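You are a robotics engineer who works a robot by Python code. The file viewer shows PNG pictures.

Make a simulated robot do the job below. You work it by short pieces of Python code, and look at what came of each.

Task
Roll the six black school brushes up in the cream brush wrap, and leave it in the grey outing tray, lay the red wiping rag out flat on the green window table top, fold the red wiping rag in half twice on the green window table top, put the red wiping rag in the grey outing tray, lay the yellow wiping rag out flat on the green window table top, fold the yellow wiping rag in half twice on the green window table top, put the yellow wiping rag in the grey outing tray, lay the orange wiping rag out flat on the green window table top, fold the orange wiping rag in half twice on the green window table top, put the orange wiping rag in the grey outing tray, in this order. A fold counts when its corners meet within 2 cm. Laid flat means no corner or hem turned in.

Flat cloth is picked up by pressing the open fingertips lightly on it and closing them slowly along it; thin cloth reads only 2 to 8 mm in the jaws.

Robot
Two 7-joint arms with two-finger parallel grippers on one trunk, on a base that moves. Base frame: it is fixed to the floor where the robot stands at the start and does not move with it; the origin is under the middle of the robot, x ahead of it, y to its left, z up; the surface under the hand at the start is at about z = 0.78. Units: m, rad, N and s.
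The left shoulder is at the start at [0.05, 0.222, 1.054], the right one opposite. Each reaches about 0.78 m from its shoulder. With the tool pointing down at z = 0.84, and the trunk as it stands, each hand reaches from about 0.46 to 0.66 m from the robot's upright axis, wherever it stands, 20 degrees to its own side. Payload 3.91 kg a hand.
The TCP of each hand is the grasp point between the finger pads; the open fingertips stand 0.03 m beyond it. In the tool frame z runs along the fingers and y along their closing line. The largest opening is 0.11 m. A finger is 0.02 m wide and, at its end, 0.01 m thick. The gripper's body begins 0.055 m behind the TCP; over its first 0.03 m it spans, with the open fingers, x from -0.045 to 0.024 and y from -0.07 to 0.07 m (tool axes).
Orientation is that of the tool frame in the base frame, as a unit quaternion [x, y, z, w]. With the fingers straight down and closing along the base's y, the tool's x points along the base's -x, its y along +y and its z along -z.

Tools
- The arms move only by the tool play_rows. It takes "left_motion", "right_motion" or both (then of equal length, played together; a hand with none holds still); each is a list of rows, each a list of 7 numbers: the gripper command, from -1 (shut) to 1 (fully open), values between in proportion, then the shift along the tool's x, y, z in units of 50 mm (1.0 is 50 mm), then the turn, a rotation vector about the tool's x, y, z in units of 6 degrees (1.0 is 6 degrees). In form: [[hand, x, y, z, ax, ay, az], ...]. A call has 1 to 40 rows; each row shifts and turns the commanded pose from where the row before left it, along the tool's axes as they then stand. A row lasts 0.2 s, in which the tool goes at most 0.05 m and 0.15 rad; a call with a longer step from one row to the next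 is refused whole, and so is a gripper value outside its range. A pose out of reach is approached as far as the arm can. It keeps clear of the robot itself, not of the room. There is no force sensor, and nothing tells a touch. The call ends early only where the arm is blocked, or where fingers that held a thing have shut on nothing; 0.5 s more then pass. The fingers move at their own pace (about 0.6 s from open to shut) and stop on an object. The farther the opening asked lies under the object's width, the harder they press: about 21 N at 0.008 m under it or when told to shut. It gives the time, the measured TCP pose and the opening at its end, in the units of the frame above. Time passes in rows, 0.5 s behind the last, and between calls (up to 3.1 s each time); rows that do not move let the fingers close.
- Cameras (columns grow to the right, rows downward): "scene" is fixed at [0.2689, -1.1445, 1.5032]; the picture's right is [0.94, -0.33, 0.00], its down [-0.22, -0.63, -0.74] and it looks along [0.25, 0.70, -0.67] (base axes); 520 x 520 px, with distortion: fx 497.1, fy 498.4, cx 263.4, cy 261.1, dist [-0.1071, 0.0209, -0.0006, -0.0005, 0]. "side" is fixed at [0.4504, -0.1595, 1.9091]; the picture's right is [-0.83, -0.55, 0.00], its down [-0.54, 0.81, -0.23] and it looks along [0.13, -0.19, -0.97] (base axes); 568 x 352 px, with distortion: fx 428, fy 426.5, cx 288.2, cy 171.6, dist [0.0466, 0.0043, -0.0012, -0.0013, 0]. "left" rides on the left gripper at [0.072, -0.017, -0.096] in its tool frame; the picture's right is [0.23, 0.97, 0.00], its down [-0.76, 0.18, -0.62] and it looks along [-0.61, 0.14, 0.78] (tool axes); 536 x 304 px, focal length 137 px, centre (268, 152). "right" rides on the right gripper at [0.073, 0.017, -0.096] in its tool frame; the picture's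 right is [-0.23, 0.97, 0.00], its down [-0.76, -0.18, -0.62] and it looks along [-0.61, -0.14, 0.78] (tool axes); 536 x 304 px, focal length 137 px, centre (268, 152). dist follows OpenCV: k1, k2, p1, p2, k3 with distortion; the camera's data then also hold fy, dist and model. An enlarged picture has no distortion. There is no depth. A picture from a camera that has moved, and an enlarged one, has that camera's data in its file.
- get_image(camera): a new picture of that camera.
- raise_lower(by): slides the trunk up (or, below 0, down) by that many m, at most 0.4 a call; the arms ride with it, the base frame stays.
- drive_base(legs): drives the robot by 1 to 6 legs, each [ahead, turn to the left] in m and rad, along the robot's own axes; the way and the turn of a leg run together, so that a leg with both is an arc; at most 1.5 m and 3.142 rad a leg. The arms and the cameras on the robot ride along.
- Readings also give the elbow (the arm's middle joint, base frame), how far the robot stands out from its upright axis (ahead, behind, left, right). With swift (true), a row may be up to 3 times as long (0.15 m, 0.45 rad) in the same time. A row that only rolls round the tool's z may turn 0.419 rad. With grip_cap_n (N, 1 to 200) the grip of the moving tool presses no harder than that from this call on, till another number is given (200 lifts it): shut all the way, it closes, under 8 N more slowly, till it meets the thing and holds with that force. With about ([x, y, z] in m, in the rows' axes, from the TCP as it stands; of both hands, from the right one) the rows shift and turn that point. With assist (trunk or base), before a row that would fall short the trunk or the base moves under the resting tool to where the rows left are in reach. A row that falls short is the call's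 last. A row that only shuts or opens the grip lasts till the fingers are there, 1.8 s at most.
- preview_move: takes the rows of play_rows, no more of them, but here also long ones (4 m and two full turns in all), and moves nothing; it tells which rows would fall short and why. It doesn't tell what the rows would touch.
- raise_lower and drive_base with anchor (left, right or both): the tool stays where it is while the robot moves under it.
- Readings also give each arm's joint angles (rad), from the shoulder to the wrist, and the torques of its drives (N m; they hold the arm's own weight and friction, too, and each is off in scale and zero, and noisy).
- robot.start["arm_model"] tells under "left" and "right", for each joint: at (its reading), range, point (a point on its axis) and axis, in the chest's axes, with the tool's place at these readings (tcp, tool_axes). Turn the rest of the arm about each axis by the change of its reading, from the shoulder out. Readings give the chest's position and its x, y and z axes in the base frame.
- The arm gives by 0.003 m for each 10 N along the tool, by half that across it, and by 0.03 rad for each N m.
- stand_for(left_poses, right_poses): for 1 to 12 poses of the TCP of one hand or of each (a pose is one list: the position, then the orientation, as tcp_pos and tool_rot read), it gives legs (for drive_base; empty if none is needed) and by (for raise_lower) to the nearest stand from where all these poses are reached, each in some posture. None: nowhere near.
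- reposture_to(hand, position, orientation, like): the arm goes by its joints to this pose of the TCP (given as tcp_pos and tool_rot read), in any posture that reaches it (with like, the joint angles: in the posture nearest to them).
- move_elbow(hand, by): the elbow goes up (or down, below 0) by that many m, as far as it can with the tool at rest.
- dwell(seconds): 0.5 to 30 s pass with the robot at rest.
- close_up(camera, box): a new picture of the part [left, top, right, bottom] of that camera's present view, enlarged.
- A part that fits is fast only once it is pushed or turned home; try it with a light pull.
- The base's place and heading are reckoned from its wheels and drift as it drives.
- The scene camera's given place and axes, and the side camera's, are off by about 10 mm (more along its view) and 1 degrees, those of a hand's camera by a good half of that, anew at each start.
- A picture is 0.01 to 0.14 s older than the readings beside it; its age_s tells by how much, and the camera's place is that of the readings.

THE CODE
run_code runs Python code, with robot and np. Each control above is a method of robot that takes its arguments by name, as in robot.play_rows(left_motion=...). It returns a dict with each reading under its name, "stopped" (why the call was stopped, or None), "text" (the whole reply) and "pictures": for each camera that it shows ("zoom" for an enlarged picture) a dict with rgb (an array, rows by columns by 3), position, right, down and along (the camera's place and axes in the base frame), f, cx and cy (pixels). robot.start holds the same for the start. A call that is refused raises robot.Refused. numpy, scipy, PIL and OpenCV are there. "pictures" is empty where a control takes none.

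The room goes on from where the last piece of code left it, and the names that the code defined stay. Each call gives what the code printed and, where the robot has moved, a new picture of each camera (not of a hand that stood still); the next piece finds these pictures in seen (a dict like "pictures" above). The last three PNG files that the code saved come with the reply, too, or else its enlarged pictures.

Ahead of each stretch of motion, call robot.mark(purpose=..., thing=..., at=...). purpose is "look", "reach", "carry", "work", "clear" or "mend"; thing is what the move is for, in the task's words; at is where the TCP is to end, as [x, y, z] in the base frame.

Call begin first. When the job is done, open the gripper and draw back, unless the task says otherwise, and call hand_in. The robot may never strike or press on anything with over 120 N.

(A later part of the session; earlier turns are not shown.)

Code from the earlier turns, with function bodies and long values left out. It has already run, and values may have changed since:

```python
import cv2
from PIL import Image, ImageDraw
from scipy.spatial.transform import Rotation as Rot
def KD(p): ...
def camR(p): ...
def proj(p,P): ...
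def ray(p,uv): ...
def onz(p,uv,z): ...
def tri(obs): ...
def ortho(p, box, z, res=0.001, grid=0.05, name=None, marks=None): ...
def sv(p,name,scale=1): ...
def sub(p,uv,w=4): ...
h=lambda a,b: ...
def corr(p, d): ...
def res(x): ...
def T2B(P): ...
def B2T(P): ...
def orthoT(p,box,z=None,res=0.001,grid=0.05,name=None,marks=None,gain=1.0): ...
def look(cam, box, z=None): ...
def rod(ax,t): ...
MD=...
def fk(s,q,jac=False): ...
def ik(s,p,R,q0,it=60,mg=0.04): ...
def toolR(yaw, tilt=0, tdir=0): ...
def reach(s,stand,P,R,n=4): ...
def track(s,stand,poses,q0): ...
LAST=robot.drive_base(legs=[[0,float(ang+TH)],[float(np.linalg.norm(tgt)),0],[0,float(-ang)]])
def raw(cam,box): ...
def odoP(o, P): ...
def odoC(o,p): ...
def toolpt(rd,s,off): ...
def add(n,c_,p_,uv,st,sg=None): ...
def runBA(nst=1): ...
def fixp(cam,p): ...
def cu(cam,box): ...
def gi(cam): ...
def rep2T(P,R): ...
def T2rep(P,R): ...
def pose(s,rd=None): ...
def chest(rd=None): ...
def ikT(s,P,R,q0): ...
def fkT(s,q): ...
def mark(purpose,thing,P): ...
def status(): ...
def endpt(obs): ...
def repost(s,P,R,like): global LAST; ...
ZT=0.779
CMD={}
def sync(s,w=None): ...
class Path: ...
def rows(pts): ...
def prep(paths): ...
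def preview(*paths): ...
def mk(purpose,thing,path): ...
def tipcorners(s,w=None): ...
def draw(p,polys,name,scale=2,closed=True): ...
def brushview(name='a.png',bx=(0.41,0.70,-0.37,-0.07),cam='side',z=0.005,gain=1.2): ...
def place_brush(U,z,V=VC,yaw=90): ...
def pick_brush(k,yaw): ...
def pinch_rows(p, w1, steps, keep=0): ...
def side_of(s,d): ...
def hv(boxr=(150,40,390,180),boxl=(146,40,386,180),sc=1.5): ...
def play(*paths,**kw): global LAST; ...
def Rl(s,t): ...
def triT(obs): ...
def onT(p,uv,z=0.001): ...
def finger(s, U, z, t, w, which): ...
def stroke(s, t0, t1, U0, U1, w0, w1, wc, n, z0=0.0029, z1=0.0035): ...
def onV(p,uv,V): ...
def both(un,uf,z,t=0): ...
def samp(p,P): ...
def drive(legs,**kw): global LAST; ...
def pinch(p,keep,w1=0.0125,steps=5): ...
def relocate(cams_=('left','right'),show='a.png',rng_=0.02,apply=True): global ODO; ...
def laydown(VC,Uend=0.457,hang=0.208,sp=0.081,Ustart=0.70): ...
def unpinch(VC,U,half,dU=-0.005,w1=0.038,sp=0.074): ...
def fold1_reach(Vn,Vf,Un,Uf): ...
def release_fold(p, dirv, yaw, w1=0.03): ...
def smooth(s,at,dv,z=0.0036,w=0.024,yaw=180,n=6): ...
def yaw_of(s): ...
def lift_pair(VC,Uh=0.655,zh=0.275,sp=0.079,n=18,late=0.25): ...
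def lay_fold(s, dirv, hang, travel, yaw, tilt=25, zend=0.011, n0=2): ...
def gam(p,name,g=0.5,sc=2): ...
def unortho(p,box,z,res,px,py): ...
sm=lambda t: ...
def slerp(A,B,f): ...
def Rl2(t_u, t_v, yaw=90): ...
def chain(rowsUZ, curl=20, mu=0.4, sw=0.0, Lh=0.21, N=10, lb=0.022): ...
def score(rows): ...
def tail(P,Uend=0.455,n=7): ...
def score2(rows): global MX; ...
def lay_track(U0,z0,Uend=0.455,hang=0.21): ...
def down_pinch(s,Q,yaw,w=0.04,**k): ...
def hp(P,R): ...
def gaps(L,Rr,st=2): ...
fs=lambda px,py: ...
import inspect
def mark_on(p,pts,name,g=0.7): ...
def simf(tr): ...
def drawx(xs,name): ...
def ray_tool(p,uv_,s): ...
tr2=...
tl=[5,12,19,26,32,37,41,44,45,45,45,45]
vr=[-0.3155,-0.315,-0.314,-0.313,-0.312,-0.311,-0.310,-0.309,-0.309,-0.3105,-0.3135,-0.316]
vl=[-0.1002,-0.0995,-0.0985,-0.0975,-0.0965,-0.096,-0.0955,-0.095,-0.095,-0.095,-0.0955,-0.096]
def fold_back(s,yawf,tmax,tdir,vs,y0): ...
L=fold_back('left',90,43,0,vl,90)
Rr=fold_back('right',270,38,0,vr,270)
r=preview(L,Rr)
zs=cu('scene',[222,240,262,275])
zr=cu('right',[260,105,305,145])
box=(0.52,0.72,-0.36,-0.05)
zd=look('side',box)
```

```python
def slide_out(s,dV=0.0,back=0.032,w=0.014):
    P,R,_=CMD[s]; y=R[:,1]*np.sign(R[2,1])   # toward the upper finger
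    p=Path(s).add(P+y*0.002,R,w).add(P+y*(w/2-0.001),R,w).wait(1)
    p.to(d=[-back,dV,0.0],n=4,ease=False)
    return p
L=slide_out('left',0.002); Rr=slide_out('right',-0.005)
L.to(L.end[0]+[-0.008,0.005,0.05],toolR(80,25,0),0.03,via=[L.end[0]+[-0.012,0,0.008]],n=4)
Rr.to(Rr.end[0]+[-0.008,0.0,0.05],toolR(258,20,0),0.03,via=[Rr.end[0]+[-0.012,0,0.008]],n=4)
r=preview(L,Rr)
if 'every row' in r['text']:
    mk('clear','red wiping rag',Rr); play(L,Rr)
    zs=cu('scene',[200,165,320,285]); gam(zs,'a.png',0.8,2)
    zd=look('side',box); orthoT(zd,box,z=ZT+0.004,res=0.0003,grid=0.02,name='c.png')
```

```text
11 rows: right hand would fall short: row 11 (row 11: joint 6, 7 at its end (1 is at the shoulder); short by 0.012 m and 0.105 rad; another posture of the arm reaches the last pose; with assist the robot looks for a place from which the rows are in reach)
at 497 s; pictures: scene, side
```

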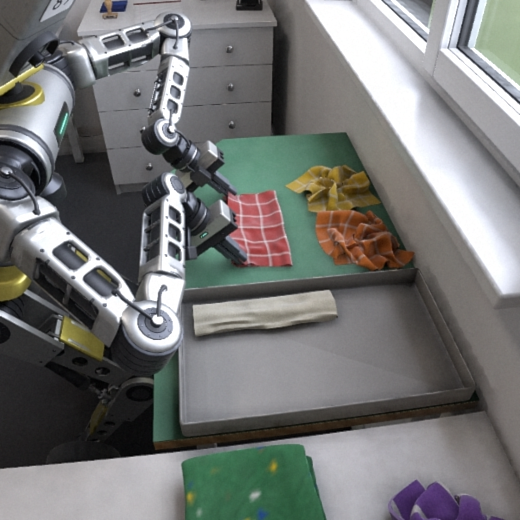

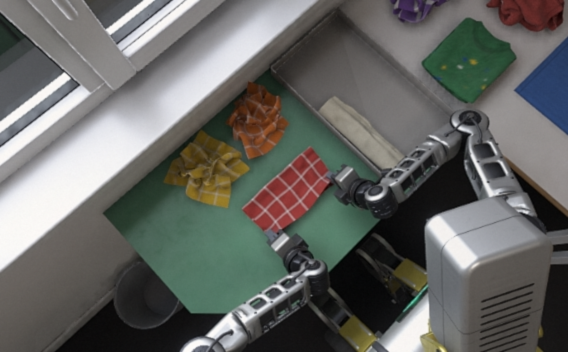

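```python
for yw,t_,dd in [(270,38,[-0.008,0,0.05]),(270,30,[-0.008,0,0.05]),(265,38,[0.0,0,0.06]),(255,38,[0.0,0,0.06]),(240,30,[0.0,0,0.06]),(230,20,[0,0.02,0.06]),(270,20,[0.0,0,0.06])]:
    Rr=slide_out('right',-0.005)
    Rr.to(Rr.end[0]+dd,toolR(yw,t_,0),0.03,via=[Rr.end[0]+[-0.012,0,0.008]],n=4)
    Rr.to([0.564,-0.21,0.05],toolR(180),0.075,n=8)
    print(yw,t_,end=' '); preview(Rr)
```

```text
270 38 26 rows: right hand would fall short: row 13, 14, 15, 16, 17, 18, 19, 20, 21, 22, 23, 24, 25, 26 (row 13: joint 6, 7 at its end (1 is at the shoulder); short by 0.004 m and 0.035 rad; another posture of the arm reaches the last pose; with assist the robot looks for a place from which the rows are in reach)
270 30 26 rows: right hand would fall short: row 13, 14, 15, 16, 17, 18, 19, 20, 21, 22, 23, 24, 25, 26 (row 13: joint 6, 7 at its end (1 is at the shoulder); short by 0.004 m and 0.035 rad; another posture of the arm reaches the last pose; with assist the robot looks for a place from which the rows are in reach)
265 38 26 rows: right hand would fall short: row 13, 14, 15, 16, 17, 18, 19, 20, 21, 22, 23, 24, 25, 26 (row 13: joint 6, 7 at its end (1 is at the shoulder); short by 0.007 m and 0.087 rad; another posture of the arm reaches the last pose; with assist the robot looks for a place from which the rows are in reach)
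255 38 24 rows: right hand would fall short: row 11, 12, 13, 14, 15, 16, 17, 18, 19, 20, 21, 22, 23, 24 (row 11: joint 6, 7 at its end (1 is at the shoulder); short by 0.005 m and 0.035 rad; another posture of the arm reaches the last pose; with assist the robot looks for a place from which the rows are in reach)
240 30 22 rows: right hand would fall short: row 10, 11, 12, 13, 14, 15, 16, 17, 18, 19, 20, 21, 22 (row 10: joint 6, 7 at its end (1 is at the shoulder); short by 0.018 m and 0.122 rad; another posture of the arm reaches the last pose; with assist the robot looks for a place from which the rows are in reach)
230 20 22 rows: right hand would fall short: row 10, 11, 12, 13, 14, 15, 16, 17, 18, 19, 20, 21, 22 (row 10: joint 6, 7 at its end (1 is at the shoulder); short by 0.013 m and 0.105 rad; another posture of the arm reaches the last pose; with assist the robot looks for a place from which the rows are in reach)
270 20 26 rows: right hand would fall short: row 14, 15, 16, 17, 18, 19, 20, 21, 22, 23, 24, 25, 26 (row 14: joint 6, 7 at its end (1 is at the shoulder); short by 0.007 m and 0.087 rad; another posture of the arm reaches the last pose; with assist the robot looks for a place from which the rows are in reach)
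at 497 s; pictures: scene, side
```

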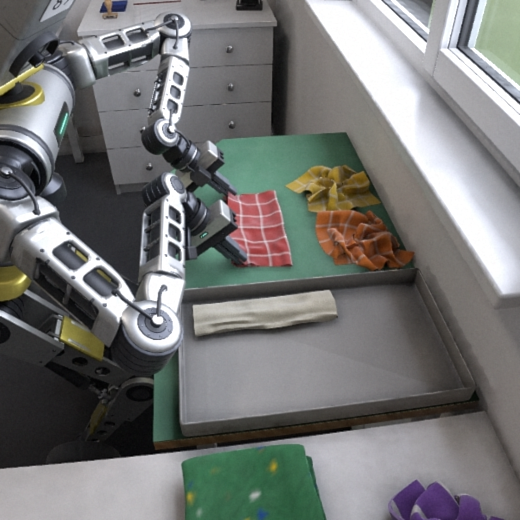

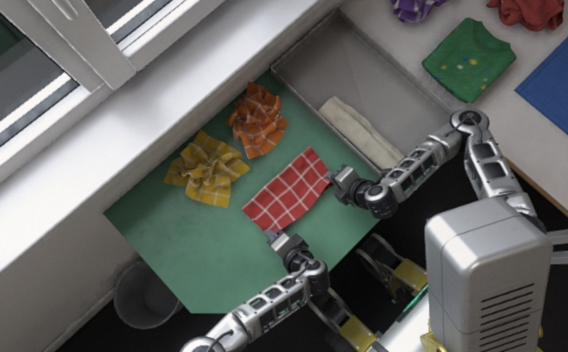

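```python
for s in('left','right'): print(s,B2T(np.array(LAST[s+'_elbow']))-[0,0,ZT],np.round(LAST[s+'_joint angles'],2))
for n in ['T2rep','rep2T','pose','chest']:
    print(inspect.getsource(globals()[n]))
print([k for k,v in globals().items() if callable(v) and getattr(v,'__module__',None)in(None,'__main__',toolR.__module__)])
gam(gi('scene'),'a.png',0.8,2)
```

```text
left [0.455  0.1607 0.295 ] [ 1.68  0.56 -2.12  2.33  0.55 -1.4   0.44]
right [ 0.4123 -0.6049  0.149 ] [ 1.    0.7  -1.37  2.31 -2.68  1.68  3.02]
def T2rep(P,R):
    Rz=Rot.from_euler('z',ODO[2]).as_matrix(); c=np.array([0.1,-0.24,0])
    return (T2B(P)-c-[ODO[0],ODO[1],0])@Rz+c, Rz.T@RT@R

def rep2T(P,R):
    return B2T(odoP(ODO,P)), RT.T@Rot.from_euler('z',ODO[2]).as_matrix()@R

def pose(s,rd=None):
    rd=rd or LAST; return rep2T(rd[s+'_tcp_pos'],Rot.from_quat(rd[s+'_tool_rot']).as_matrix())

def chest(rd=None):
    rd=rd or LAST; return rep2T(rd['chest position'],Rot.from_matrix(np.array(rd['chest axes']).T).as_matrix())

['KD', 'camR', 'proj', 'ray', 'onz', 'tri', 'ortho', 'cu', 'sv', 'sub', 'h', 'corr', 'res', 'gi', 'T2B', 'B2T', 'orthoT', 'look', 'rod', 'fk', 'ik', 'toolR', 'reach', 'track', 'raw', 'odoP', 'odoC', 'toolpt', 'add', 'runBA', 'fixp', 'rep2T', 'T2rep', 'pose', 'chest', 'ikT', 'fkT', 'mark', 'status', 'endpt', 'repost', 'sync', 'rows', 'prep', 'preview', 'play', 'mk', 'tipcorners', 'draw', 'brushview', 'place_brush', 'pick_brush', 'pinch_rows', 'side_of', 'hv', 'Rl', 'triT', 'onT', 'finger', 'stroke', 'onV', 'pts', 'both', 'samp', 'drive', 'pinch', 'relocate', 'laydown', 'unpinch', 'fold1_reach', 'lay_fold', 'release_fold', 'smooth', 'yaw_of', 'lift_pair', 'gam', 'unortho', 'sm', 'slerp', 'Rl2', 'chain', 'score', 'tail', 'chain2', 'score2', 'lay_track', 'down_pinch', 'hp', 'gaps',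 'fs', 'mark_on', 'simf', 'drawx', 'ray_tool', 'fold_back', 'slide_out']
at 497 s; pictures: a.png
```

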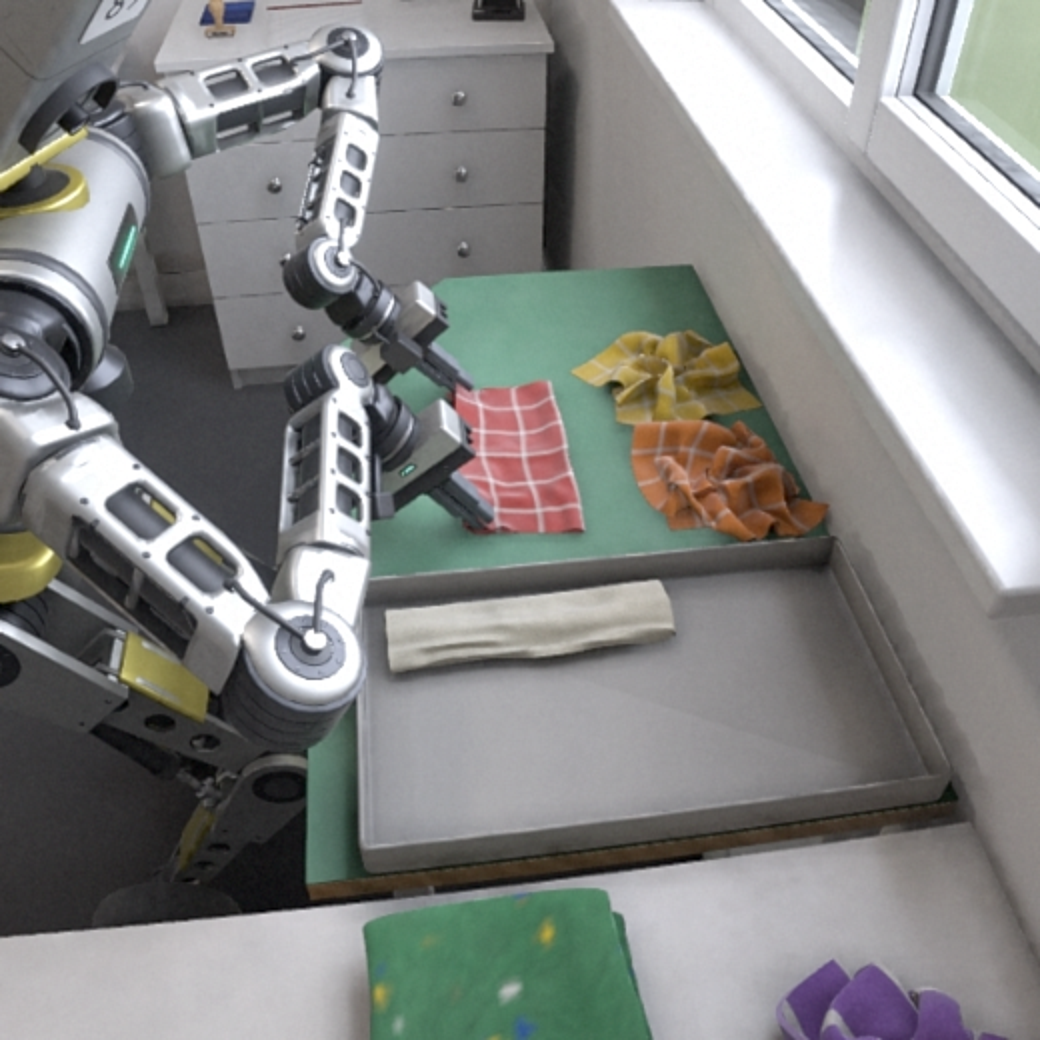

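```python
def selfmotion(s,tip,R,q0,n=60,step=0.06):
    c,Rc=chest(); P=np.array(tip)-0.03*R[:,2]+[0,0,ZT]
    q,ok=ik(s,Rc.T@(P-c),Rc.T@R,q0,mg=-0.5); out=[]
    for k in range(n):
        _,_,J=fk(s,q,True); nv=np.linalg.svd(J)[2][-1]
        e0=fkT(s,q)[2][3][2]; e1=fkT(s,q+nv*0.01)[2][3][2]; nv*=np.sign(e1-e0)
        q,ok=ik(s,Rc.T@(P-c),Rc.T@R,q+nv*step,mg=-0.5)
        if k%6==0: out.append((round(fkT(s,q)[2][3][2]-ZT,3),q.round(2)))
    return out
q0=LAST['right_joint angles']
for tip,R in [((0.573,-0.316,0.011),toolR(270,38,0)),((0.54,-0.32,0.011),toolR(270,38,0)),((0.535,-0.32,0.06),toolR(270,38,0)),((0.535,-0.32,0.06),toolR(255,38,0))]:
    print(tip)
    for o in selfmotion('right',tip,R,q0): print('  ',o)
```

```text
(0.573, -0.316, 0.011)
   (np.float64(0.155), array([ 1.03,  0.7 , -1.4 ,  2.31, -2.67,  1.66,  3.05]))
   (np.float64(0.199), array([ 1.25,  0.71, -1.62,  2.31, -2.59,  1.58,  3.2 ]))
   (np.float64(0.245), array([ 1.47,  0.68, -1.84,  2.31, -2.52,  1.49,  3.34]))
   (np.float64(0.292), array([ 1.67,  0.61, -2.05,  2.31, -2.47,  1.38,  3.49]))
   (np.float64(0.296), array([ 1.69,  0.61, -2.07,  2.31, -2.47,  1.37,  3.5 ]))
   (np.float64(0.296), array([ 1.69,  0.61, -2.07,  2.31, -2.47,  1.37,  3.5 ]))
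   (np.float64(0.296), array([ 1.69,  0.61, -2.07,  2.31, -2.47,  1.37,  3.5 ]))
   (np.float64(0.296), array([ 1.69,  0.61, -2.07,  2.31, -2.47,  1.37,  3.5 ]))
   (np.float64(0.296), array([ 1.69,  0.61, -2.07,  2.31, -2.47,  1.37,  3.5 ]))
   (np.float64(0.296), array([ 1.69,  0.61, -2.07,  2.31, -2.47,  1.37,  3.5 ]))
(0.54, -0.32, 0.011)
   (np.float64(0.15), array([ 1.  ,  0.72, -1.43,  2.42, -2.71,  1.74,  3.11]))
   (np.float64(0.193), array([ 1.22,  0.72, -1.65,  2.42, -2.63,  1.66,  3.26]))
   (np.float64(0.239), array([ 1.44,  0.69, -1.86,  2.42, -2.57,  1.57,  3.41]))
   (np.float64(0.268), array([ 1.57,  0.65, -1.99,  2.42, -2.53,  1.51,  3.5 ]))
   (np.float64(0.268), array([ 1.57,  0.65, -1.99,  2.42, -2.53,  1.51,  3.5 ]))
   (np.float64(0.268), array([ 1.57,  0.65, -1.99,  2.42, -2.53,  1.51,  3.5 ]))
   (np.float64(0.268), array([ 1.57,  0.65, -1.99,  2.42, -2.53,  1.51,  3.5 ]))
   (np.float64(0.268), array([ 1.57,  0.65, -1.99,  2.42, -2.53,  1.51,  3.5 ]))
   (np.float64(0.268), array([ 1.57,  0.65, -1.99,  2.42, -2.53,  1.51,  3.5 ]))
   (np.float64(0.268), array([ 1.57,  0.65, -1.99,  2.42, -2.53,  1.51,  3.5 ]))
(0.535, -0.32, 0.06)
   (np.float64(0.169), array([ 1.09,  0.69, -1.32,  2.49, -2.54,  1.86,  3.11]))
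   (np.float64(0.216), array([ 1.31,  0.71, -1.53,  2.49, -2.45,  1.75,  3.25]))
   (np.float64(0.264), array([ 1.54,  0.7 , -1.74,  2.49, -2.38,  1.64,  3.38]))
   (np.float64(0.31), array([ 1.74,  0.66, -1.93,  2.49, -2.33,  1.52,  3.5 ]))
   (np.float64(0.31), array([ 1.74,  0.66, -1.93,  2.49, -2.33,  1.52,  3.5 ]))
   (np.float64(0.31), array([ 1.74,  0.66, -1.93,  2.49, -2.33,  1.52,  3.5 ]))
   (np.float64(0.31), array([ 1.74,  0.66, -1.93,  2.49, -2.33,  1.52,  3.5 ]))
   (np.float64(0.31), array([ 1.74,  0.66, -1.93,  2.49, -2.33,  1.52,  3.5 ]))
   (np.float64(0.31), array([ 1.74,  0.66, -1.93,  2.49, -2.33,  1.52,  3.5 ]))
   (np.float64(0.31), array([ 1.74,  0.66, -1.93,  2.49, -2.33,  1.52,  3.5 ]))
(0.535, -0.32, 0.06)
   (np.float64(0.155), array([ 1.03,  0.67, -1.26,  2.49, -2.57,  1.89,  3.32]))
   (np.float64(0.201), array([ 1.24,  0.71, -1.46,  2.49, -2.47,  1.79,  3.47]))
   (np.float64(0.22), array([ 1.33,  0.71, -1.55,  2.49, -2.44,  1.74,  3.52]))
   (np.float64(0.22), array([ 1.33,  0.71, -1.55,  2.49, -2.44,  1.74,  3.52]))
   (np.float64(0.22), array([ 1.33,  0.71, -1.55,  2.49, -2.44,  1.74,  3.52]))
   (np.float64(0.22), array([ 1.33,  0.71, -1.55,  2.49, -2.44,  1.74,  3.52]))
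   (np.float64(0.22), array([ 1.33,  0.71, -1.55,  2.49, -2.44,  1.74,  3.52]))
   (np.float64(0.22), array([ 1.33,  0.71, -1.55,  2.49, -2.44,  1.74,  3.52]))
   (np.float64(0.22), array([ 1.33,  0.71, -1.55,  2.49, -2.44,  1.74,  3.52]))
   (np.float64(0.22), array([ 1.33,  0.71, -1.55,  2.49, -2.44,  1.74,  3.52]))
at 497 s; pictures: none, as the robot has not moved
```

```python
def slide_out(s,dV,R1,back=0.032,w=0.014,dz=0.0):
    P,R,_=CMD[s]; y=R[:,1]*np.sign(R[2,1])   # toward the upper finger
    p=Path(s).add(P+y*0.002,R,w).add(P+y*(w/2-0.001),R,w).wait(1)
    p.to(R=R1,d=[-back,dV,dz],n=4,ease=False)
    return p
L=slide_out('left',0.002,toolR(90,38,0),dz=-0.001); Rr=slide_out('right',-0.005,toolR(281,31,0),dz=-0.0005)
L.to(L.end[0]+[-0.012,0.0,0.05],toolR(115,20,0),0.04,via=[L.end[0]+[-0.012,0,0.008]],n=4)
Rr.to(Rr.end[0]+[0.0,-0.03,0.06],toolR(310,14,0),0.04,via=[Rr.end[0]+[-0.014,-0.003,0.008]],n=4)
q=np.array(LAST['right_joint angles'])
for P,R,w in Rr.pts[::2]:
    q,ok=ikT('right',P-0.03*R[:,2]+[0,0,ZT],R,q); print(ok,q.round(2),round(fkT('right',q)[2][3][2]-ZT,3))
r=preview(L,Rr)
if 'every row' in r['text']:
    mk('clear','red wiping rag',Rr); play(L,Rr)
    zs=cu('scene',[200,165,320,285]); gam(zs,'a.png',0.8,2)
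    zd=look('side',box); orthoT(zd,box,z=ZT+0.004,res=0.0003,grid=0.02,name='c.png')
```

```text
True [ 0.92  0.68 -1.28  2.31 -2.71  1.71  2.96] 0.131
True [ 0.93  0.67 -1.27  2.3  -2.7   1.7   2.95] 0.133
True [ 0.94  0.68 -1.27  2.32 -2.66  1.72  2.92] 0.136
True [ 0.96  0.69 -1.27  2.34 -2.57  1.74  2.84] 0.142
True [ 1.02  0.72 -1.24  2.36 -2.37  1.76  2.68] 0.158
True [ 1.16  0.77 -1.15  2.28 -2.03  1.79  2.36] 0.194
11 rows: every row is in reach
left tip [ 0.5339 -0.095   0.0657] err mm [ 0.5 -1.   1.6] rot err [-0.4  0.1  0. ] w 0.04 q [ 1.79  0.68 -1.81  2.28  1.28 -1.39  0.5 ] tq [9.48, -0.12, 5.01, -0.41]
right tip [ 0.5461 -0.3527  0.0756] err mm [ 0.4 -1.7  1.4] rot err [-0.  -0.1  0.4] w 0.0403 q [ 1.27  0.79 -1.2   2.22 -1.89  1.77  2.2 ] tq [10.5, 1.33, 5.5, 0.97]
at 500 s; pictures: scene, right, left, side, a.png, c.png
```

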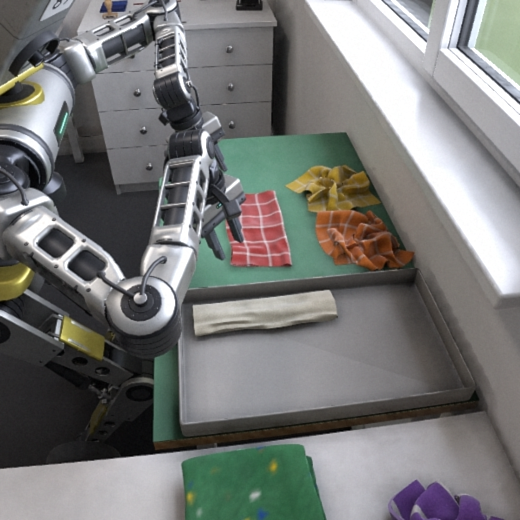

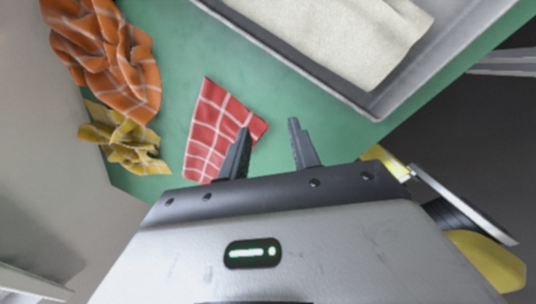

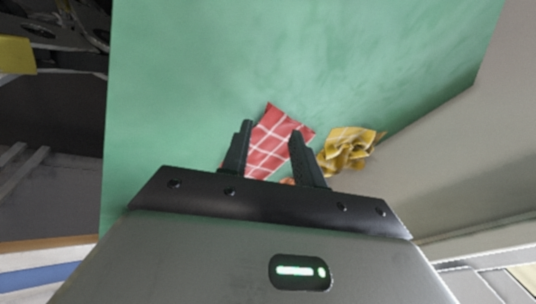

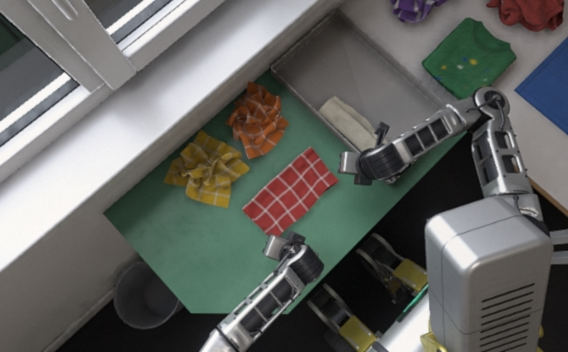

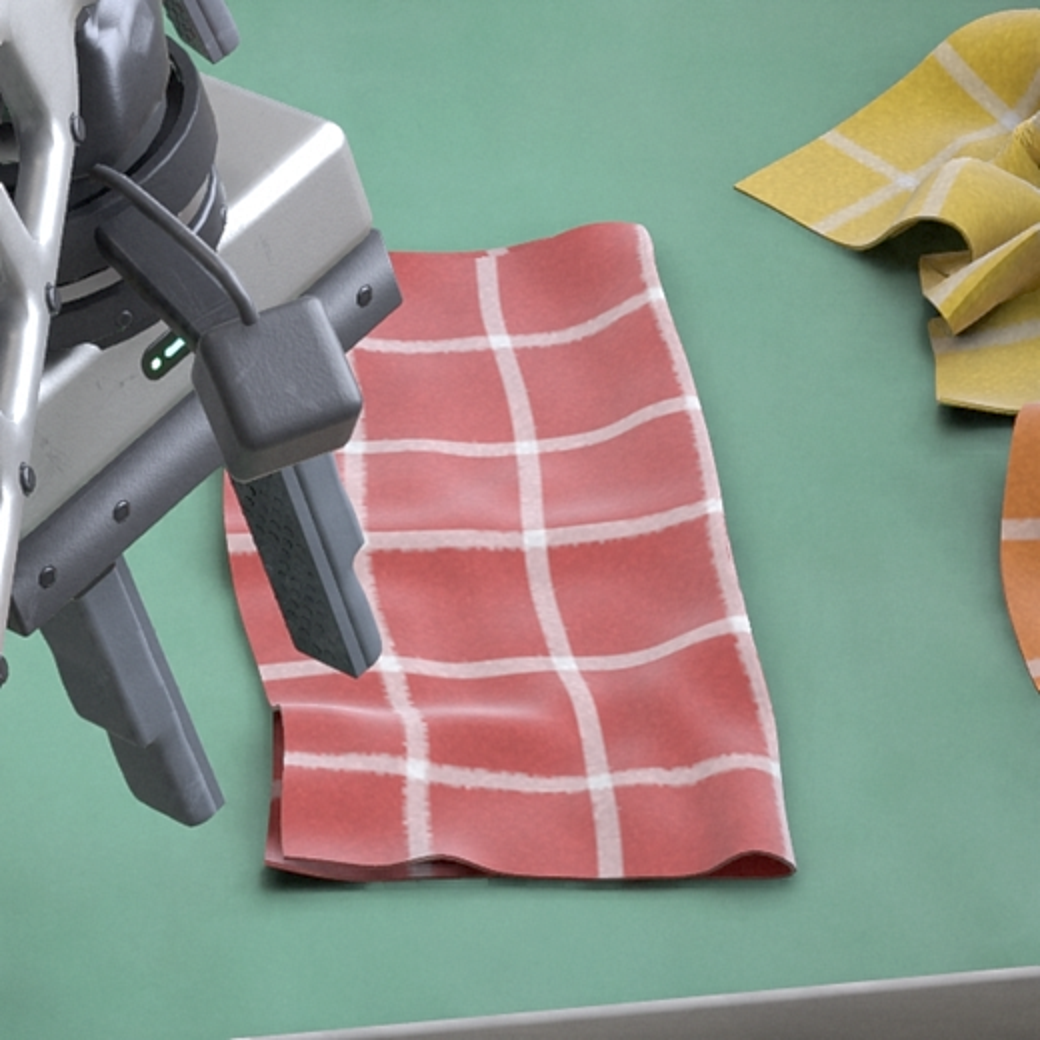

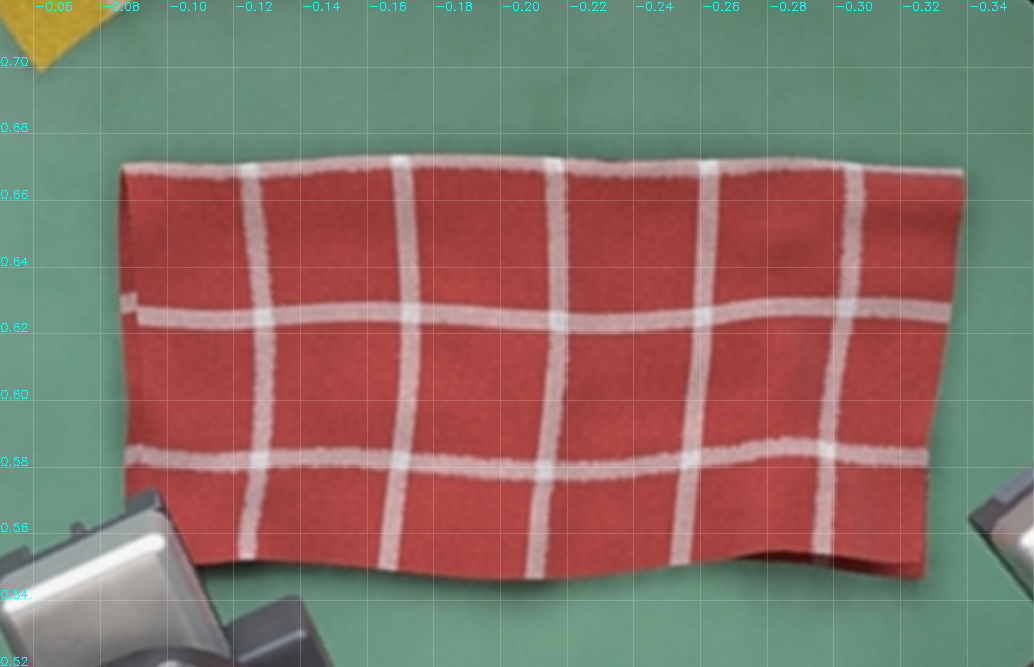

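```python
zl=cu('left',[235,90,325,160]); gam(zl,'a.png',0.7,2)
zr=cu('right',[175,65,285,175]); gam(zr,'b.png',0.7,2)
orthoT(cu('left',[235,90,325,190]),box,z=ZT+0.004,res=0.0003,grid=0.02,name='c.png')
```

```text
at 500 s; pictures: a.png, b.png, c.png
```

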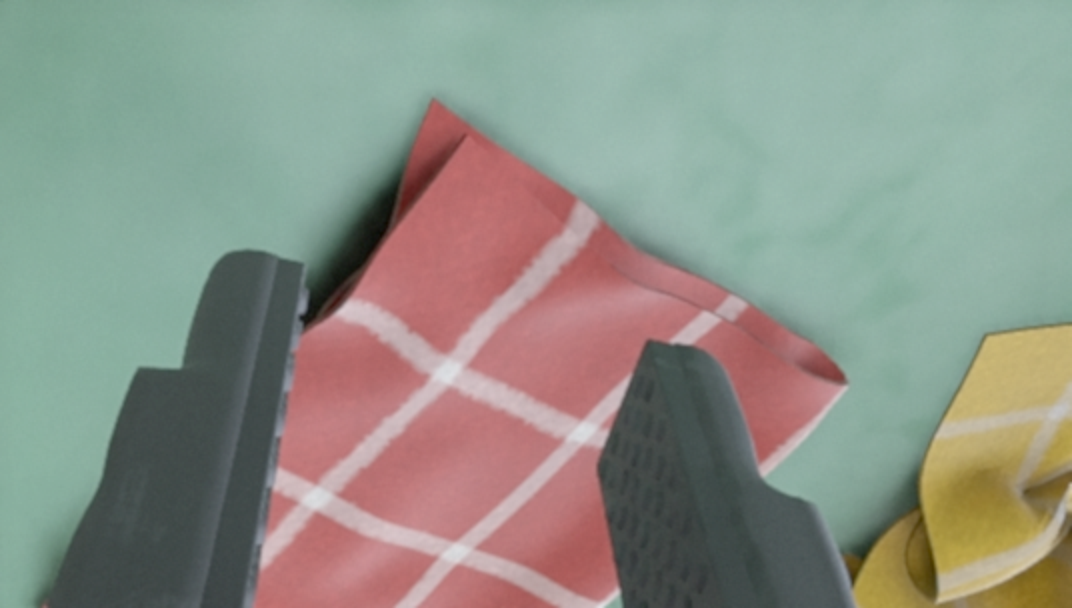

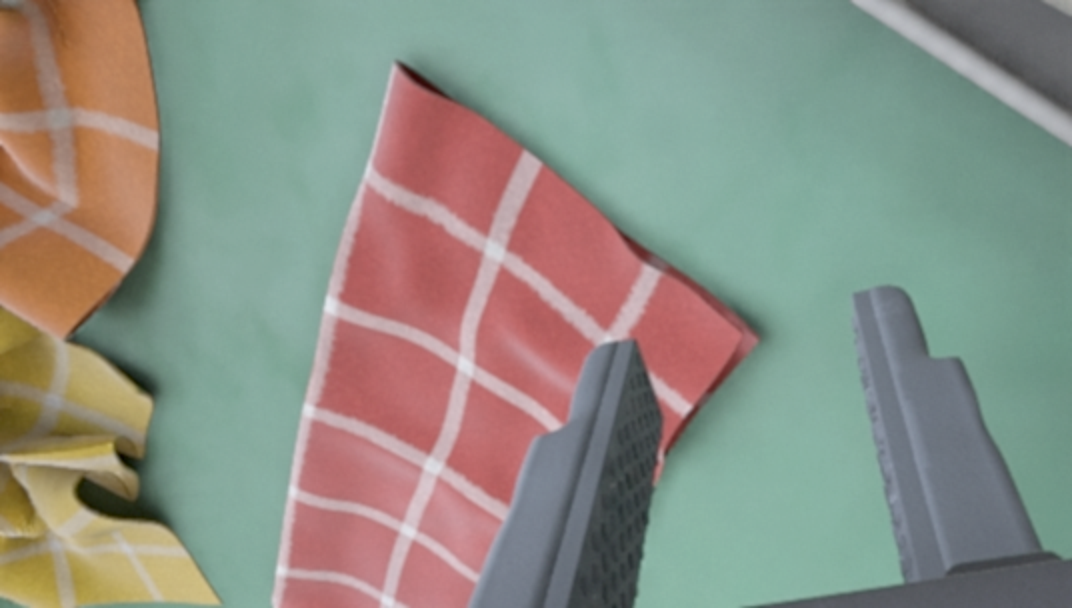

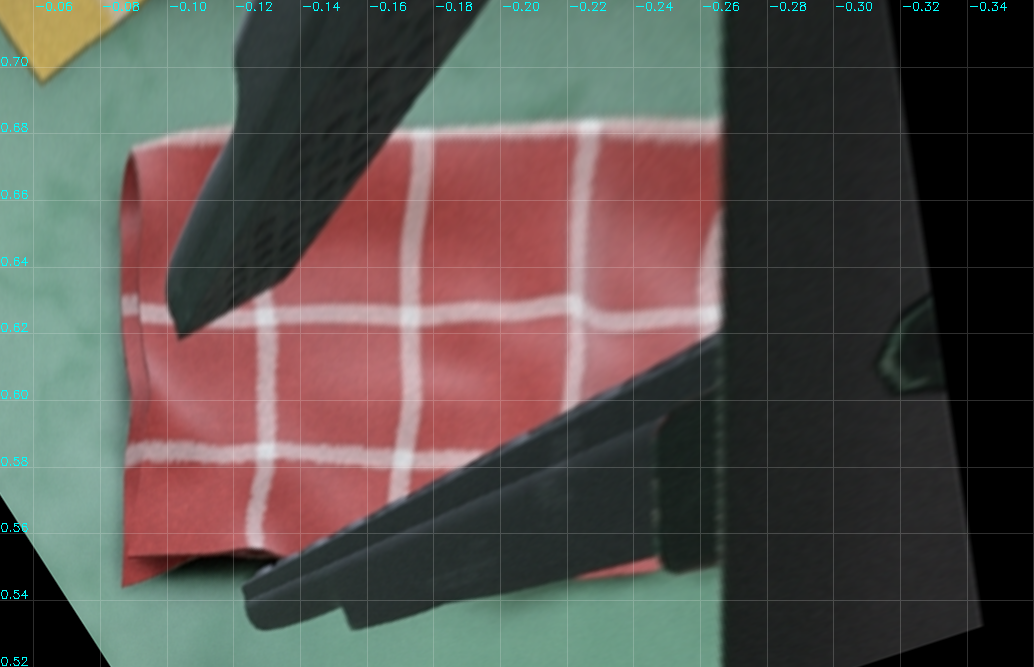

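```python
def armpts(s,q):
    c,Rc=chest(); m=MD[s]; R=np.eye(3); t=np.zeros(3); A=[];Pp=[]
    for i in range(7):
        A.append(R@m['ax'][i]); Pp.append(R@m['pt'][i]+t)
        Ri=rod(m['ax'][i],q[i]-m['at'][i]); t=R@(m['pt'][i]-Ri@m['pt'][i])+t; R=R@Ri
    A=np.array(A)@Rc.T; Pp=np.array(Pp)@Rc.T+c; P,Rt,_=fkT(s,q)
    W=Pp[5]; a=A[5]; u=np.cross(a,[0.3,0.2,1]); u/=np.linalg.norm(u); v=np.cross(a,u); th=np.linspace(0,2*np.pi,24,endpoint=False)
    ring=np.cos(th)[:,None]*u+np.sin(th)[:,None]*v
    pts=[W+a*k+ring*r_ for k,r_ in((-0.056,0.03),(-0.046,0.044),(-0.02,0.044),(0.02,0.044),(0.046,0.044),(0.056,0.03))]
    f=(Pp[3]-W); n_=f/np.linalg.norm(f); b=np.cross(n_,a)
    for k in np.linspace(0.1,1,12): pts.append(np.array([W+f*k+a*i*0.045+b*j*0.035 for i in(-1,0,1) for j in(-1,0,1)]))
    pts.append(np.array([P+Rt@[x,y,z] for x in(-0.03,0.026) for y in np.linspace(-0.067,0.067,9) for z in(-0.055,-0.085,-0.115)]))
    pts.append(np.array([P+Rt@[-0.048,y,z] for y in np.linspace(-0.02,0.02,5) for z in(-0.055,-0.085,-0.115)]))
    pts.append(np.array([P+Rt@[x,y,z] for x in(0.06,0.095) for y in (-0.035,0,0.035) for z in(-0.08,-0.115)]))
    for z in(-0.13,-0.16,-0.19): pts.append(np.array([P+Rt@[0.04*np.cos(k),0.04*np.sin(k),z] for k in th]))
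    return np.vstack(pts),W,a
from scipy.spatial import cKDTree
def armgap(L,Rr,st=2):
    ql=np.array(LAST['left_joint angles']); qr=np.array(LAST['right_joint angles']); out=[]; n=max(len(L.pts),len(Rr.pts))
    for i in range(n):
        P,R,_=L.pts[min(i,len(L.pts)-1)]; ql,o1=ikT('left',P-0.03*R[:,2]+[0,0,ZT],R,ql)
        P,R,_=Rr.pts[min(i,len(Rr.pts)-1)]; qr,o2=ikT('right',P-0.03*R[:,2]+[0,0,ZT],R,qr)
        if i%st==0 or i==n-1:
            a=armpts('left',ql)[0]; b=armpts('right',qr)[0]; d,j=cKDTree(b).query(a); k=d.argmin()
            out.append((i,int(d[k]*1000),round(a[k][2]-ZT,2))+(() if o1 and o2 else('X',)))
    print(' '.join(str(o).replace('np.float64','') for o in out)); print(ql.round(2),qr.round(2)); return ql,qr
def Rlean(yaw,lean,tilt=0,tdir=90):
    # lean: fingers point toward the tool's -x (the other hand) by this many degrees; then the pair is tilted toward tdir
    R=toolR(yaw,lean,yaw+180); zz=np.array([0,0,-1.]); d=np.array([np.cos(np.radians(tdir)),np.sin(np.radians(tdir)),0])
    return Rot.from_rotvec(np.cross(zz,d)*np.radians(tilt)).as_matrix()@R
QN=np.array([0.564,-0.2045,0.0015]); QF=np.array([0.666,-0.2095,0.0015])
for ln in(0,4,7):
    L=Path('left').to(QN+[-0.004,0,0.022],Rlean(180,ln),0.075,via=[[0.52,-0.2,0.06]],n=10).to(QN,n=3)
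    Rr=Path('right').to(QF+[0.004,0,0.022],Rlean(0,ln),0.075,via=[[0.62,-0.35,0.08],[0.70,-0.25,0.06]],n=10).to(QF,n=3)
    print(ln); armgap(L,Rr); preview(L,Rr)
```

```text
0
(0, 149, (0.14)) (2, 125, (0.29)) (4, 77, (0.28)) (6, 47, (0.27)) (8, 13, (0.26)) (10, 1, (0.24)) (12, 2, (0.23)) (13, 2, (0.22))
[ 1.56  0.24 -1.73  1.64  1.54 -1.41  1.39] [ 1.34  0.12 -1.38  1.15 -1.84  1.62  1.01]
13 rows: every row is in reach
4
(0, 149, (0.14)) (2, 127, (0.29)) (4, 86, (0.28)) (6, 65, (0.26)) (8, 37, (0.26)) (10, 5, (0.24)) (12, 1, (0.23)) (13, 3, (0.22))
[ 1.56  0.26 -1.74  1.71  1.46 -1.4   1.46] [ 1.35  0.09 -1.37  1.05 -1.8   1.66  0.95]
13 rows: every row is in reach
7
(0, 149, (0.14)) (2, 128, (0.29)) (4, 92, (0.28)) (6, 74, (0.14)) (8, 50, (0.26)) (10, 15, (0.24)) (12, 11, (0.23)) (13, 10, (0.22))
[ 1.56  0.26 -1.74  1.75  1.4  -1.39  1.51] [ 1.35  0.05 -1.36  0.97 -1.77  1.68  0.9 ]
13 rows: every row is in reach
at 500 s; pictures: scene, side
```

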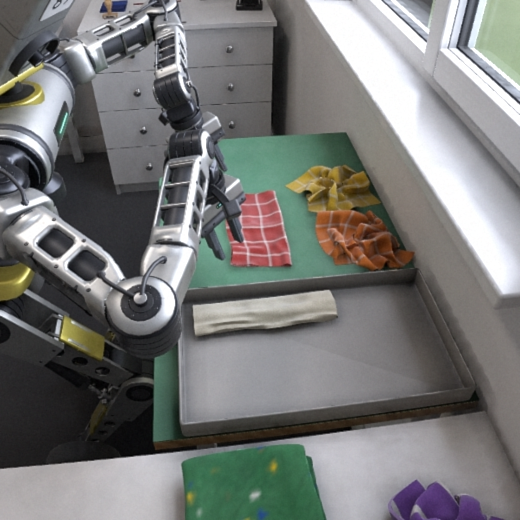

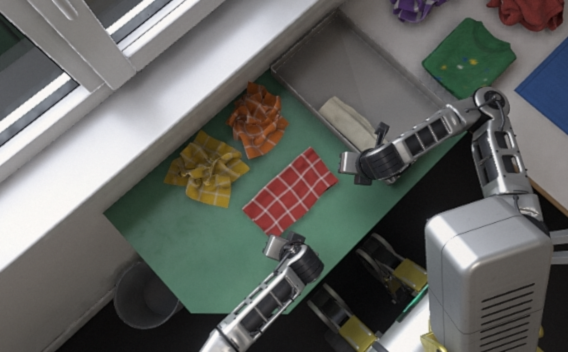

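```python
def armpts(s,q):
    c,Rc=chest(); m=MD[s]; R=np.eye(3); t=np.zeros(3); A=[];Pp=[]
    for i in range(7):
        A.append(R@m['ax'][i]); Pp.append(R@m['pt'][i]+t)
        Ri=rod(m['ax'][i],q[i]-m['at'][i]); t=R@(m['pt'][i]-Ri@m['pt'][i])+t; R=R@Ri
    A=np.array(A)@Rc.T; Pp=np.array(Pp)@Rc.T+c; P,Rt,_=fkT(s,q)
    W=Pp[5]; a=A[5]; u=np.cross(a,[0.3,0.2,1]); u/=np.linalg.norm(u); v=np.cross(a,u); th=np.linspace(0,2*np.pi,24,endpoint=False)
    ring=np.cos(th)[:,None]*u+np.sin(th)[:,None]*v
    pts=[W+a*k+ring*r_ for k,r_ in((-0.044,0.02),(-0.036,0.034),(-0.012,0.034),(0.012,0.034),(0.036,0.034),(0.044,0.02))]
    f=(Pp[3]-W); n_=f/np.linalg.norm(f); b=np.cross(n_,a)
    for k in np.linspace(0.1,1,20): pts.append(np.array([W+f*k+a*i*0.031+b*j*0.031 for i in(-1,0,1) for j in(-1,0,1)]))
    pts.append(np.array([P+Rt@[x,y,z] for x in(-0.026,0.026) for y in np.linspace(-0.064,0.064,9) for z in(-0.055,-0.08,-0.105)]))
    pts.append(np.array([P+Rt@[-0.048,y,z] for y in np.linspace(-0.018,0.018,5) for z in(-0.055,-0.08,-0.105)]))
    pts.append(np.array([P+Rt@[x,y,z] for x in(0.06,0.092) for y in (-0.035,0,0.035) for z in(-0.085,-0.12)]))
    for z in(-0.115,-0.14): pts.append(np.array([P+Rt@[0.037*np.cos(k),0.037*np.sin(k),z] for k in th]))
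    return np.vstack(pts),W,a
for cam,bx,nm in(('side',[230,110,430,310],'a.png'),('scene',[120,40,280,280],'b.png')):
    z_=cu(cam,bx); im=np.ascontiguousarray(cv2.resize(np.asarray(z_['rgb'],np.uint8),None,fx=2,fy=2))
    for s in('left','right'):
        for u_ in proj(z_,T2B(armpts(s,LAST[s+'_joint angles'])[0])): cv2.circle(im,(int(u_[0]*2),int(u_[1]*2)),1,(255,0,255) if s=='left' else (0,255,255),-1)
    Image.fromarray(im).save(nm)
for ln in(0,3,5):
    L=Path('left').to(QN+[-0.004,0,0.022],Rlean(180,ln),0.075,via=[[0.52,-0.2,0.06]],n=10).to(QN,n=3)
    Rr=Path('right').to(QF+[0.004,0,0.022],Rlean(0,ln),0.075,via=[[0.62,-0.35,0.08],[0.70,-0.25,0.06]],n=10).to(QF,n=3)
    print(ln); armgap(L,Rr)
```

```text
0
(0, 153, (0.15)) (2, 131, (0.15)) (4, 99, (0.15)) (6, 62, (0.14)) (8, 38, (0.12)) (10, 11, (0.24)) (12, 7, (0.22)) (13, 7, (0.09))
[ 1.56  0.24 -1.73  1.64  1.54 -1.41  1.39] [ 1.34  0.12 -1.38  1.15 -1.84  1.62  1.01]
3
(0, 153, (0.15)) (2, 132, (0.15)) (4, 101, (0.15)) (6, 67, (0.14)) (8, 46, (0.13)) (10, 23, (0.11)) (12, 17, (0.1)) (13, 15, (0.09))
[ 1.56  0.25 -1.73  1.69  1.48 -1.4   1.44] [ 1.35  0.1  -1.37  1.08 -1.81  1.65  0.96]
5
(0, 153, (0.15)) (2, 133, (0.15)) (4, 103, (0.15)) (6, 71, (0.14)) (8, 51, (0.13)) (10, 29, (0.11)) (12, 23, (0.1)) (13, 21, (0.09))
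[ 1.56  0.26 -1.74  1.72  1.44 -1.4   1.48] [ 1.35  0.08 -1.37  1.02 -1.79  1.66  0.93]
at 500 s; pictures: a.png, b.png
```

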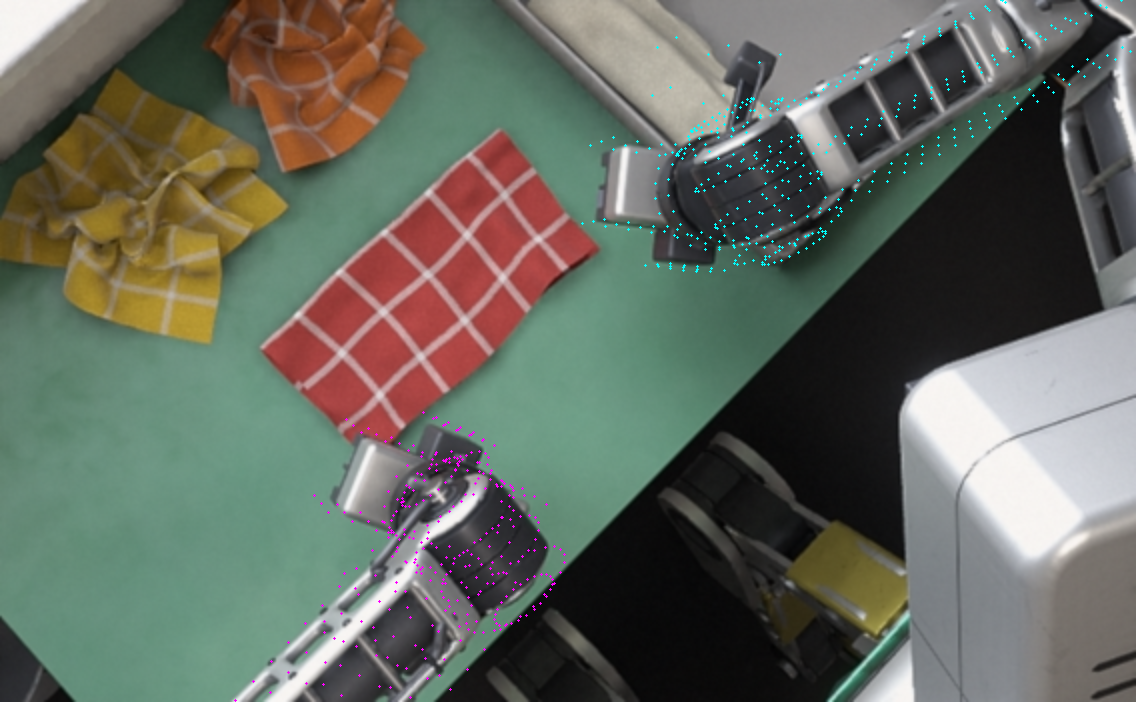

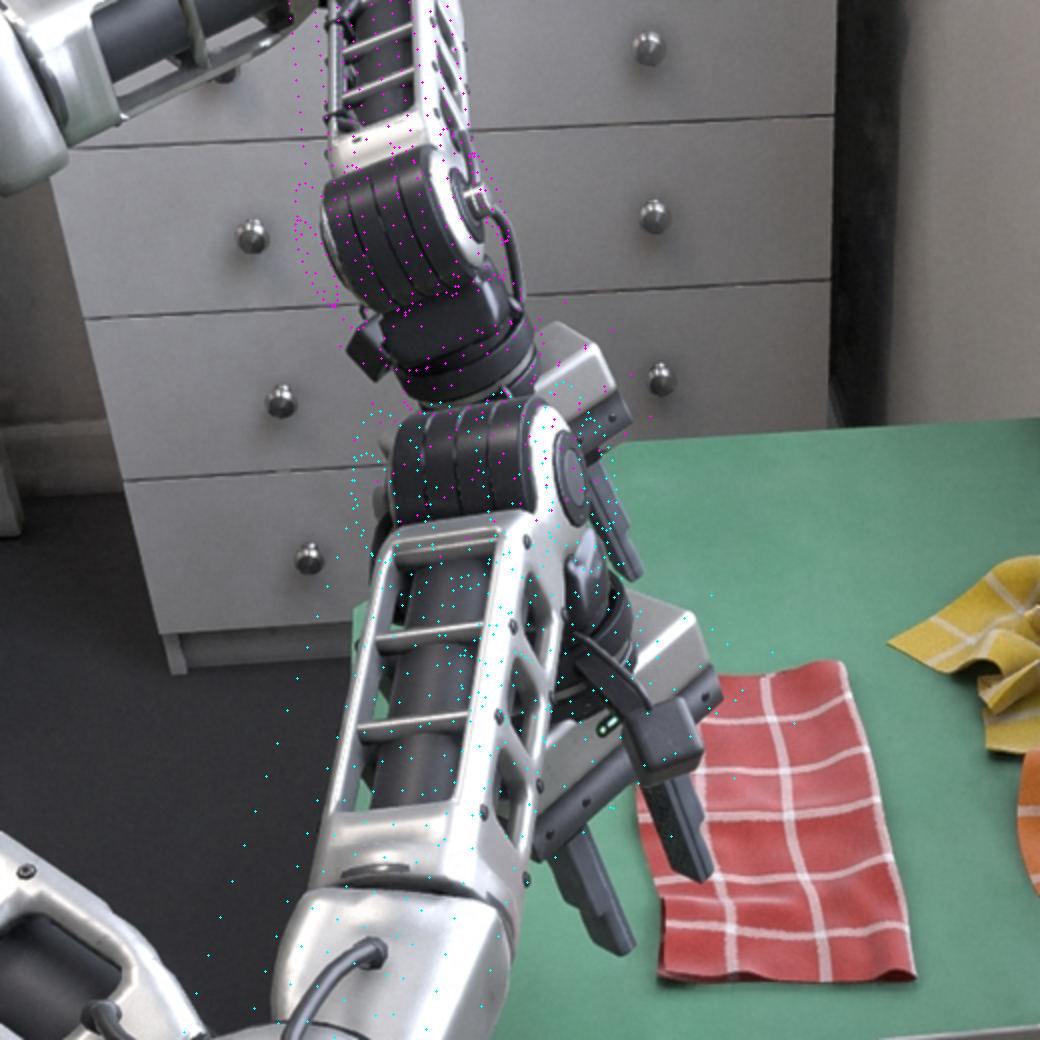

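```python
def fold2_lay(L,Rr,V0,dU=0.0,hang=0.10,travel=0.108,tilt=36,ln=5,zend=0.012,sg=-1,zl=0.122,yaws=(180,0),part=(1,1)):
    # lift both pinches, then drag along sg*V and lay the doubled strip down
    td=-90*sg
    for p,yw in zip((L,Rr),yaws):
        P0=p.end[0]
        if part[0]:
            p.to([P0[0]+dU,V0,zl],via=[[P0[0],P0[1],0.055],[P0[0]+dU,V0,0.085]],n=11)
        if part[1]:
            B=np.array([p.end[0][0],V0,0]); d=np.array([0,sg,0.])
            p.to(B+d*0.008+[0,0,hang+0.003],n=2,ease=False)
            p.to(B+d*travel+[0,0,zend],Rlean(yw,ln,tilt,td),via=[B+d*0.045+[0,0,hang-0.014],B+d*(travel-0.022)+[0,0,0.03]],n=10,ease=False,rt=(0.15,1))
    return L,Rr
L=Path('left').to(QN+[-0.004,0,0.022],Rlean(180,5),0.075,via=[[0.52,-0.2,0.06]],n=10)
Rr=Path('right').to(QF+[0.004,0,0.022],Rlean(0,5),0.075,via=[[0.62,-0.35,0.08],[0.70,-0.25,0.06]],n=10)
import copy
L2,R2=copy.deepcopy(L),copy.deepcopy(Rr); L2.to(QN,n=3); R2.to(QF,n=3)
fold2_lay(L2,R2,-0.125,dU=-0.01)
for p in(L2,R2): p.to(d=[0,-0.04,0],n=4)
armgap(L2,R2,3); preview(L2,R2)
```

```text
(0, 153, (0.15)) (3, 120, (0.15)) (6, 71, (0.14)) (9, 39, (0.12)) (12, 23, (0.1)) (15, 21, (0.11)) (18, 21, (0.15)) (21, 21, (0.18)) (24, 21, (0.21)) (27, 21, (0.19)) (30, 21, (0.15)) (33, 21, (0.12)) (36, 7, (0.17)) (39, 12, (0.17), 'X') (40, 17, (0.18), 'X')
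[ 1.47 -0.36 -1.76  1.07  1.37 -1.97  1.38] [ 1.05  0.55 -1.02  1.37 -1.51  1.4   0.64]
40 rows: left hand would fall short: row 40 (row 40: joint 2, 6 at its end (1 is at the shoulder); short by 0.008 m and 0.0 rad; no clear posture reaches the last pose from here; with assist the robot looks for a place from which the rows are in reach)
at 500 s; pictures: scene, side
```

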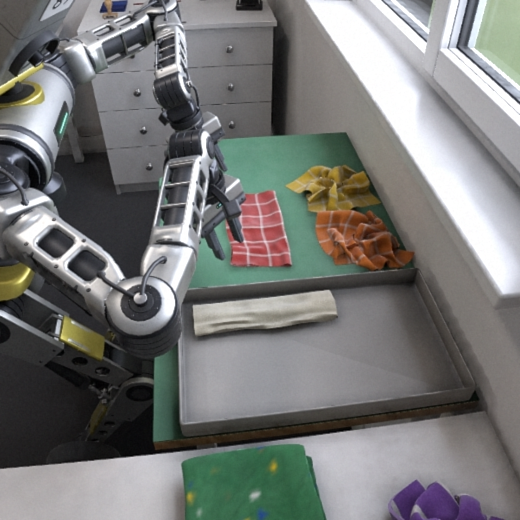

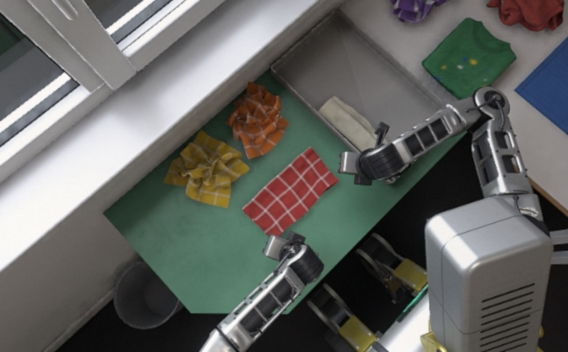

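```python
def fold2_out(p,yw,ln,tilt,sg=-1,w=0.02,back=0.04,t1=18):
    P,R,_=p.end; y=R[:,1]*np.sign(R[2,1]); td=-90*sg
    p.add(P+y*0.003,R,w).add(P+y*(w/2-0.0035),R,w).wait(1)
    p.to(R=Rlean(yw,ln,t1,td),d=[0,sg*back,-0.003],n=5,ease=False); return p
for V0,dU,tilt,ln in[(-0.125,-0.02,30,8),(-0.115,-0.03,32,8),(-0.115,-0.03,36,9),(-0.135,-0.02,28,7)]:
    L2,R2=copy.deepcopy(L),copy.deepcopy(Rr); L2.to(QN,n=3); R2.to(QF,n=3)
    fold2_lay(L2,R2,V0,dU=dU,tilt=tilt,ln=ln)
    fold2_out(L2,180,ln,tilt); fold2_out(R2,0,ln,tilt)
    print(V0,dU,tilt,ln); armgap(L2,R2,3); preview(L2,R2)
```

```text
-0.125 -0.02 30 8
(0, 153, (0.15)) (3, 120, (0.15)) (6, 71, (0.14)) (9, 39, (0.12)) (12, 23, (0.1)) (15, 21, (0.11)) (18, 21, (0.15)) (21, 21, (0.18)) (24, 21, (0.21)) (27, 21, (0.19)) (30, 23, (0.16)) (33, 27, (0.13)) (36, 24, (0.18)) (39, 25, (0.18)) (42, 29, (0.19)) (44, 30, (0.09))
[ 1.62 -0.18 -1.81  1.4   1.52 -1.65  1.55] [ 1.2   0.43 -1.17  1.34 -1.64  1.58  0.83]
44 rows: every row is in reach
-0.115 -0.03 32 8
(0, 153, (0.15)) (3, 120, (0.15)) (6, 71, (0.14)) (9, 39, (0.12)) (12, 23, (0.1)) (15, 21, (0.11)) (18, 21, (0.15)) (21, 21, (0.18)) (24, 21, (0.21)) (27, 21, (0.19)) (30, 23, (0.16)) (33, 27, (0.13)) (36, 26, (0.18)) (39, 27, (0.18)) (42, 30, (0.09)) (44, 30, (0.09))
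[ 1.62 -0.15 -1.81  1.48  1.52 -1.65  1.59] [ 1.19  0.42 -1.17  1.39 -1.65  1.58  0.87]
44 rows: every row is in reach
-0.115 -0.03 36 9
(0, 153, (0.15)) (3, 120, (0.15)) (6, 71, (0.14)) (9, 39, (0.12)) (12, 23, (0.1)) (15, 21, (0.11)) (18, 21, (0.15)) (21, 21, (0.18)) (24, 21, (0.21)) (27, 21, (0.19)) (30, 24, (0.16)) (33, 29, (0.13)) (36, 24, (0.18)) (39, 26, (0.18)) (42, 33, (0.09)) (44, 33, (0.09))
[ 1.63 -0.15 -1.82  1.49  1.51 -1.64  1.61] [ 1.2   0.41 -1.17  1.36 -1.64  1.59  0.86]
44 rows: every row is in reach
-0.135 -0.02 28 7
(0, 153, (0.15)) (3, 120, (0.15)) (6, 71, (0.14)) (9, 39, (0.12)) (12, 23, (0.1)) (15, 21, (0.11)) (18, 21, (0.15)) (21, 21, (0.18)) (24, 21, (0.21)) (27, 21, (0.19)) (30, 22, (0.16)) (33, 25, (0.13)) (36, 22, (0.18)) (39, 23, (0.19)) (42, 26, (0.2)) (44, 27, (0.09))
[ 1.61 -0.22 -1.81  1.34  1.54 -1.65  1.53] [ 1.2   0.46 -1.17  1.37 -1.64  1.57  0.83]
44 rows: every row is in reach
at 500 s; pictures: scene, side
```

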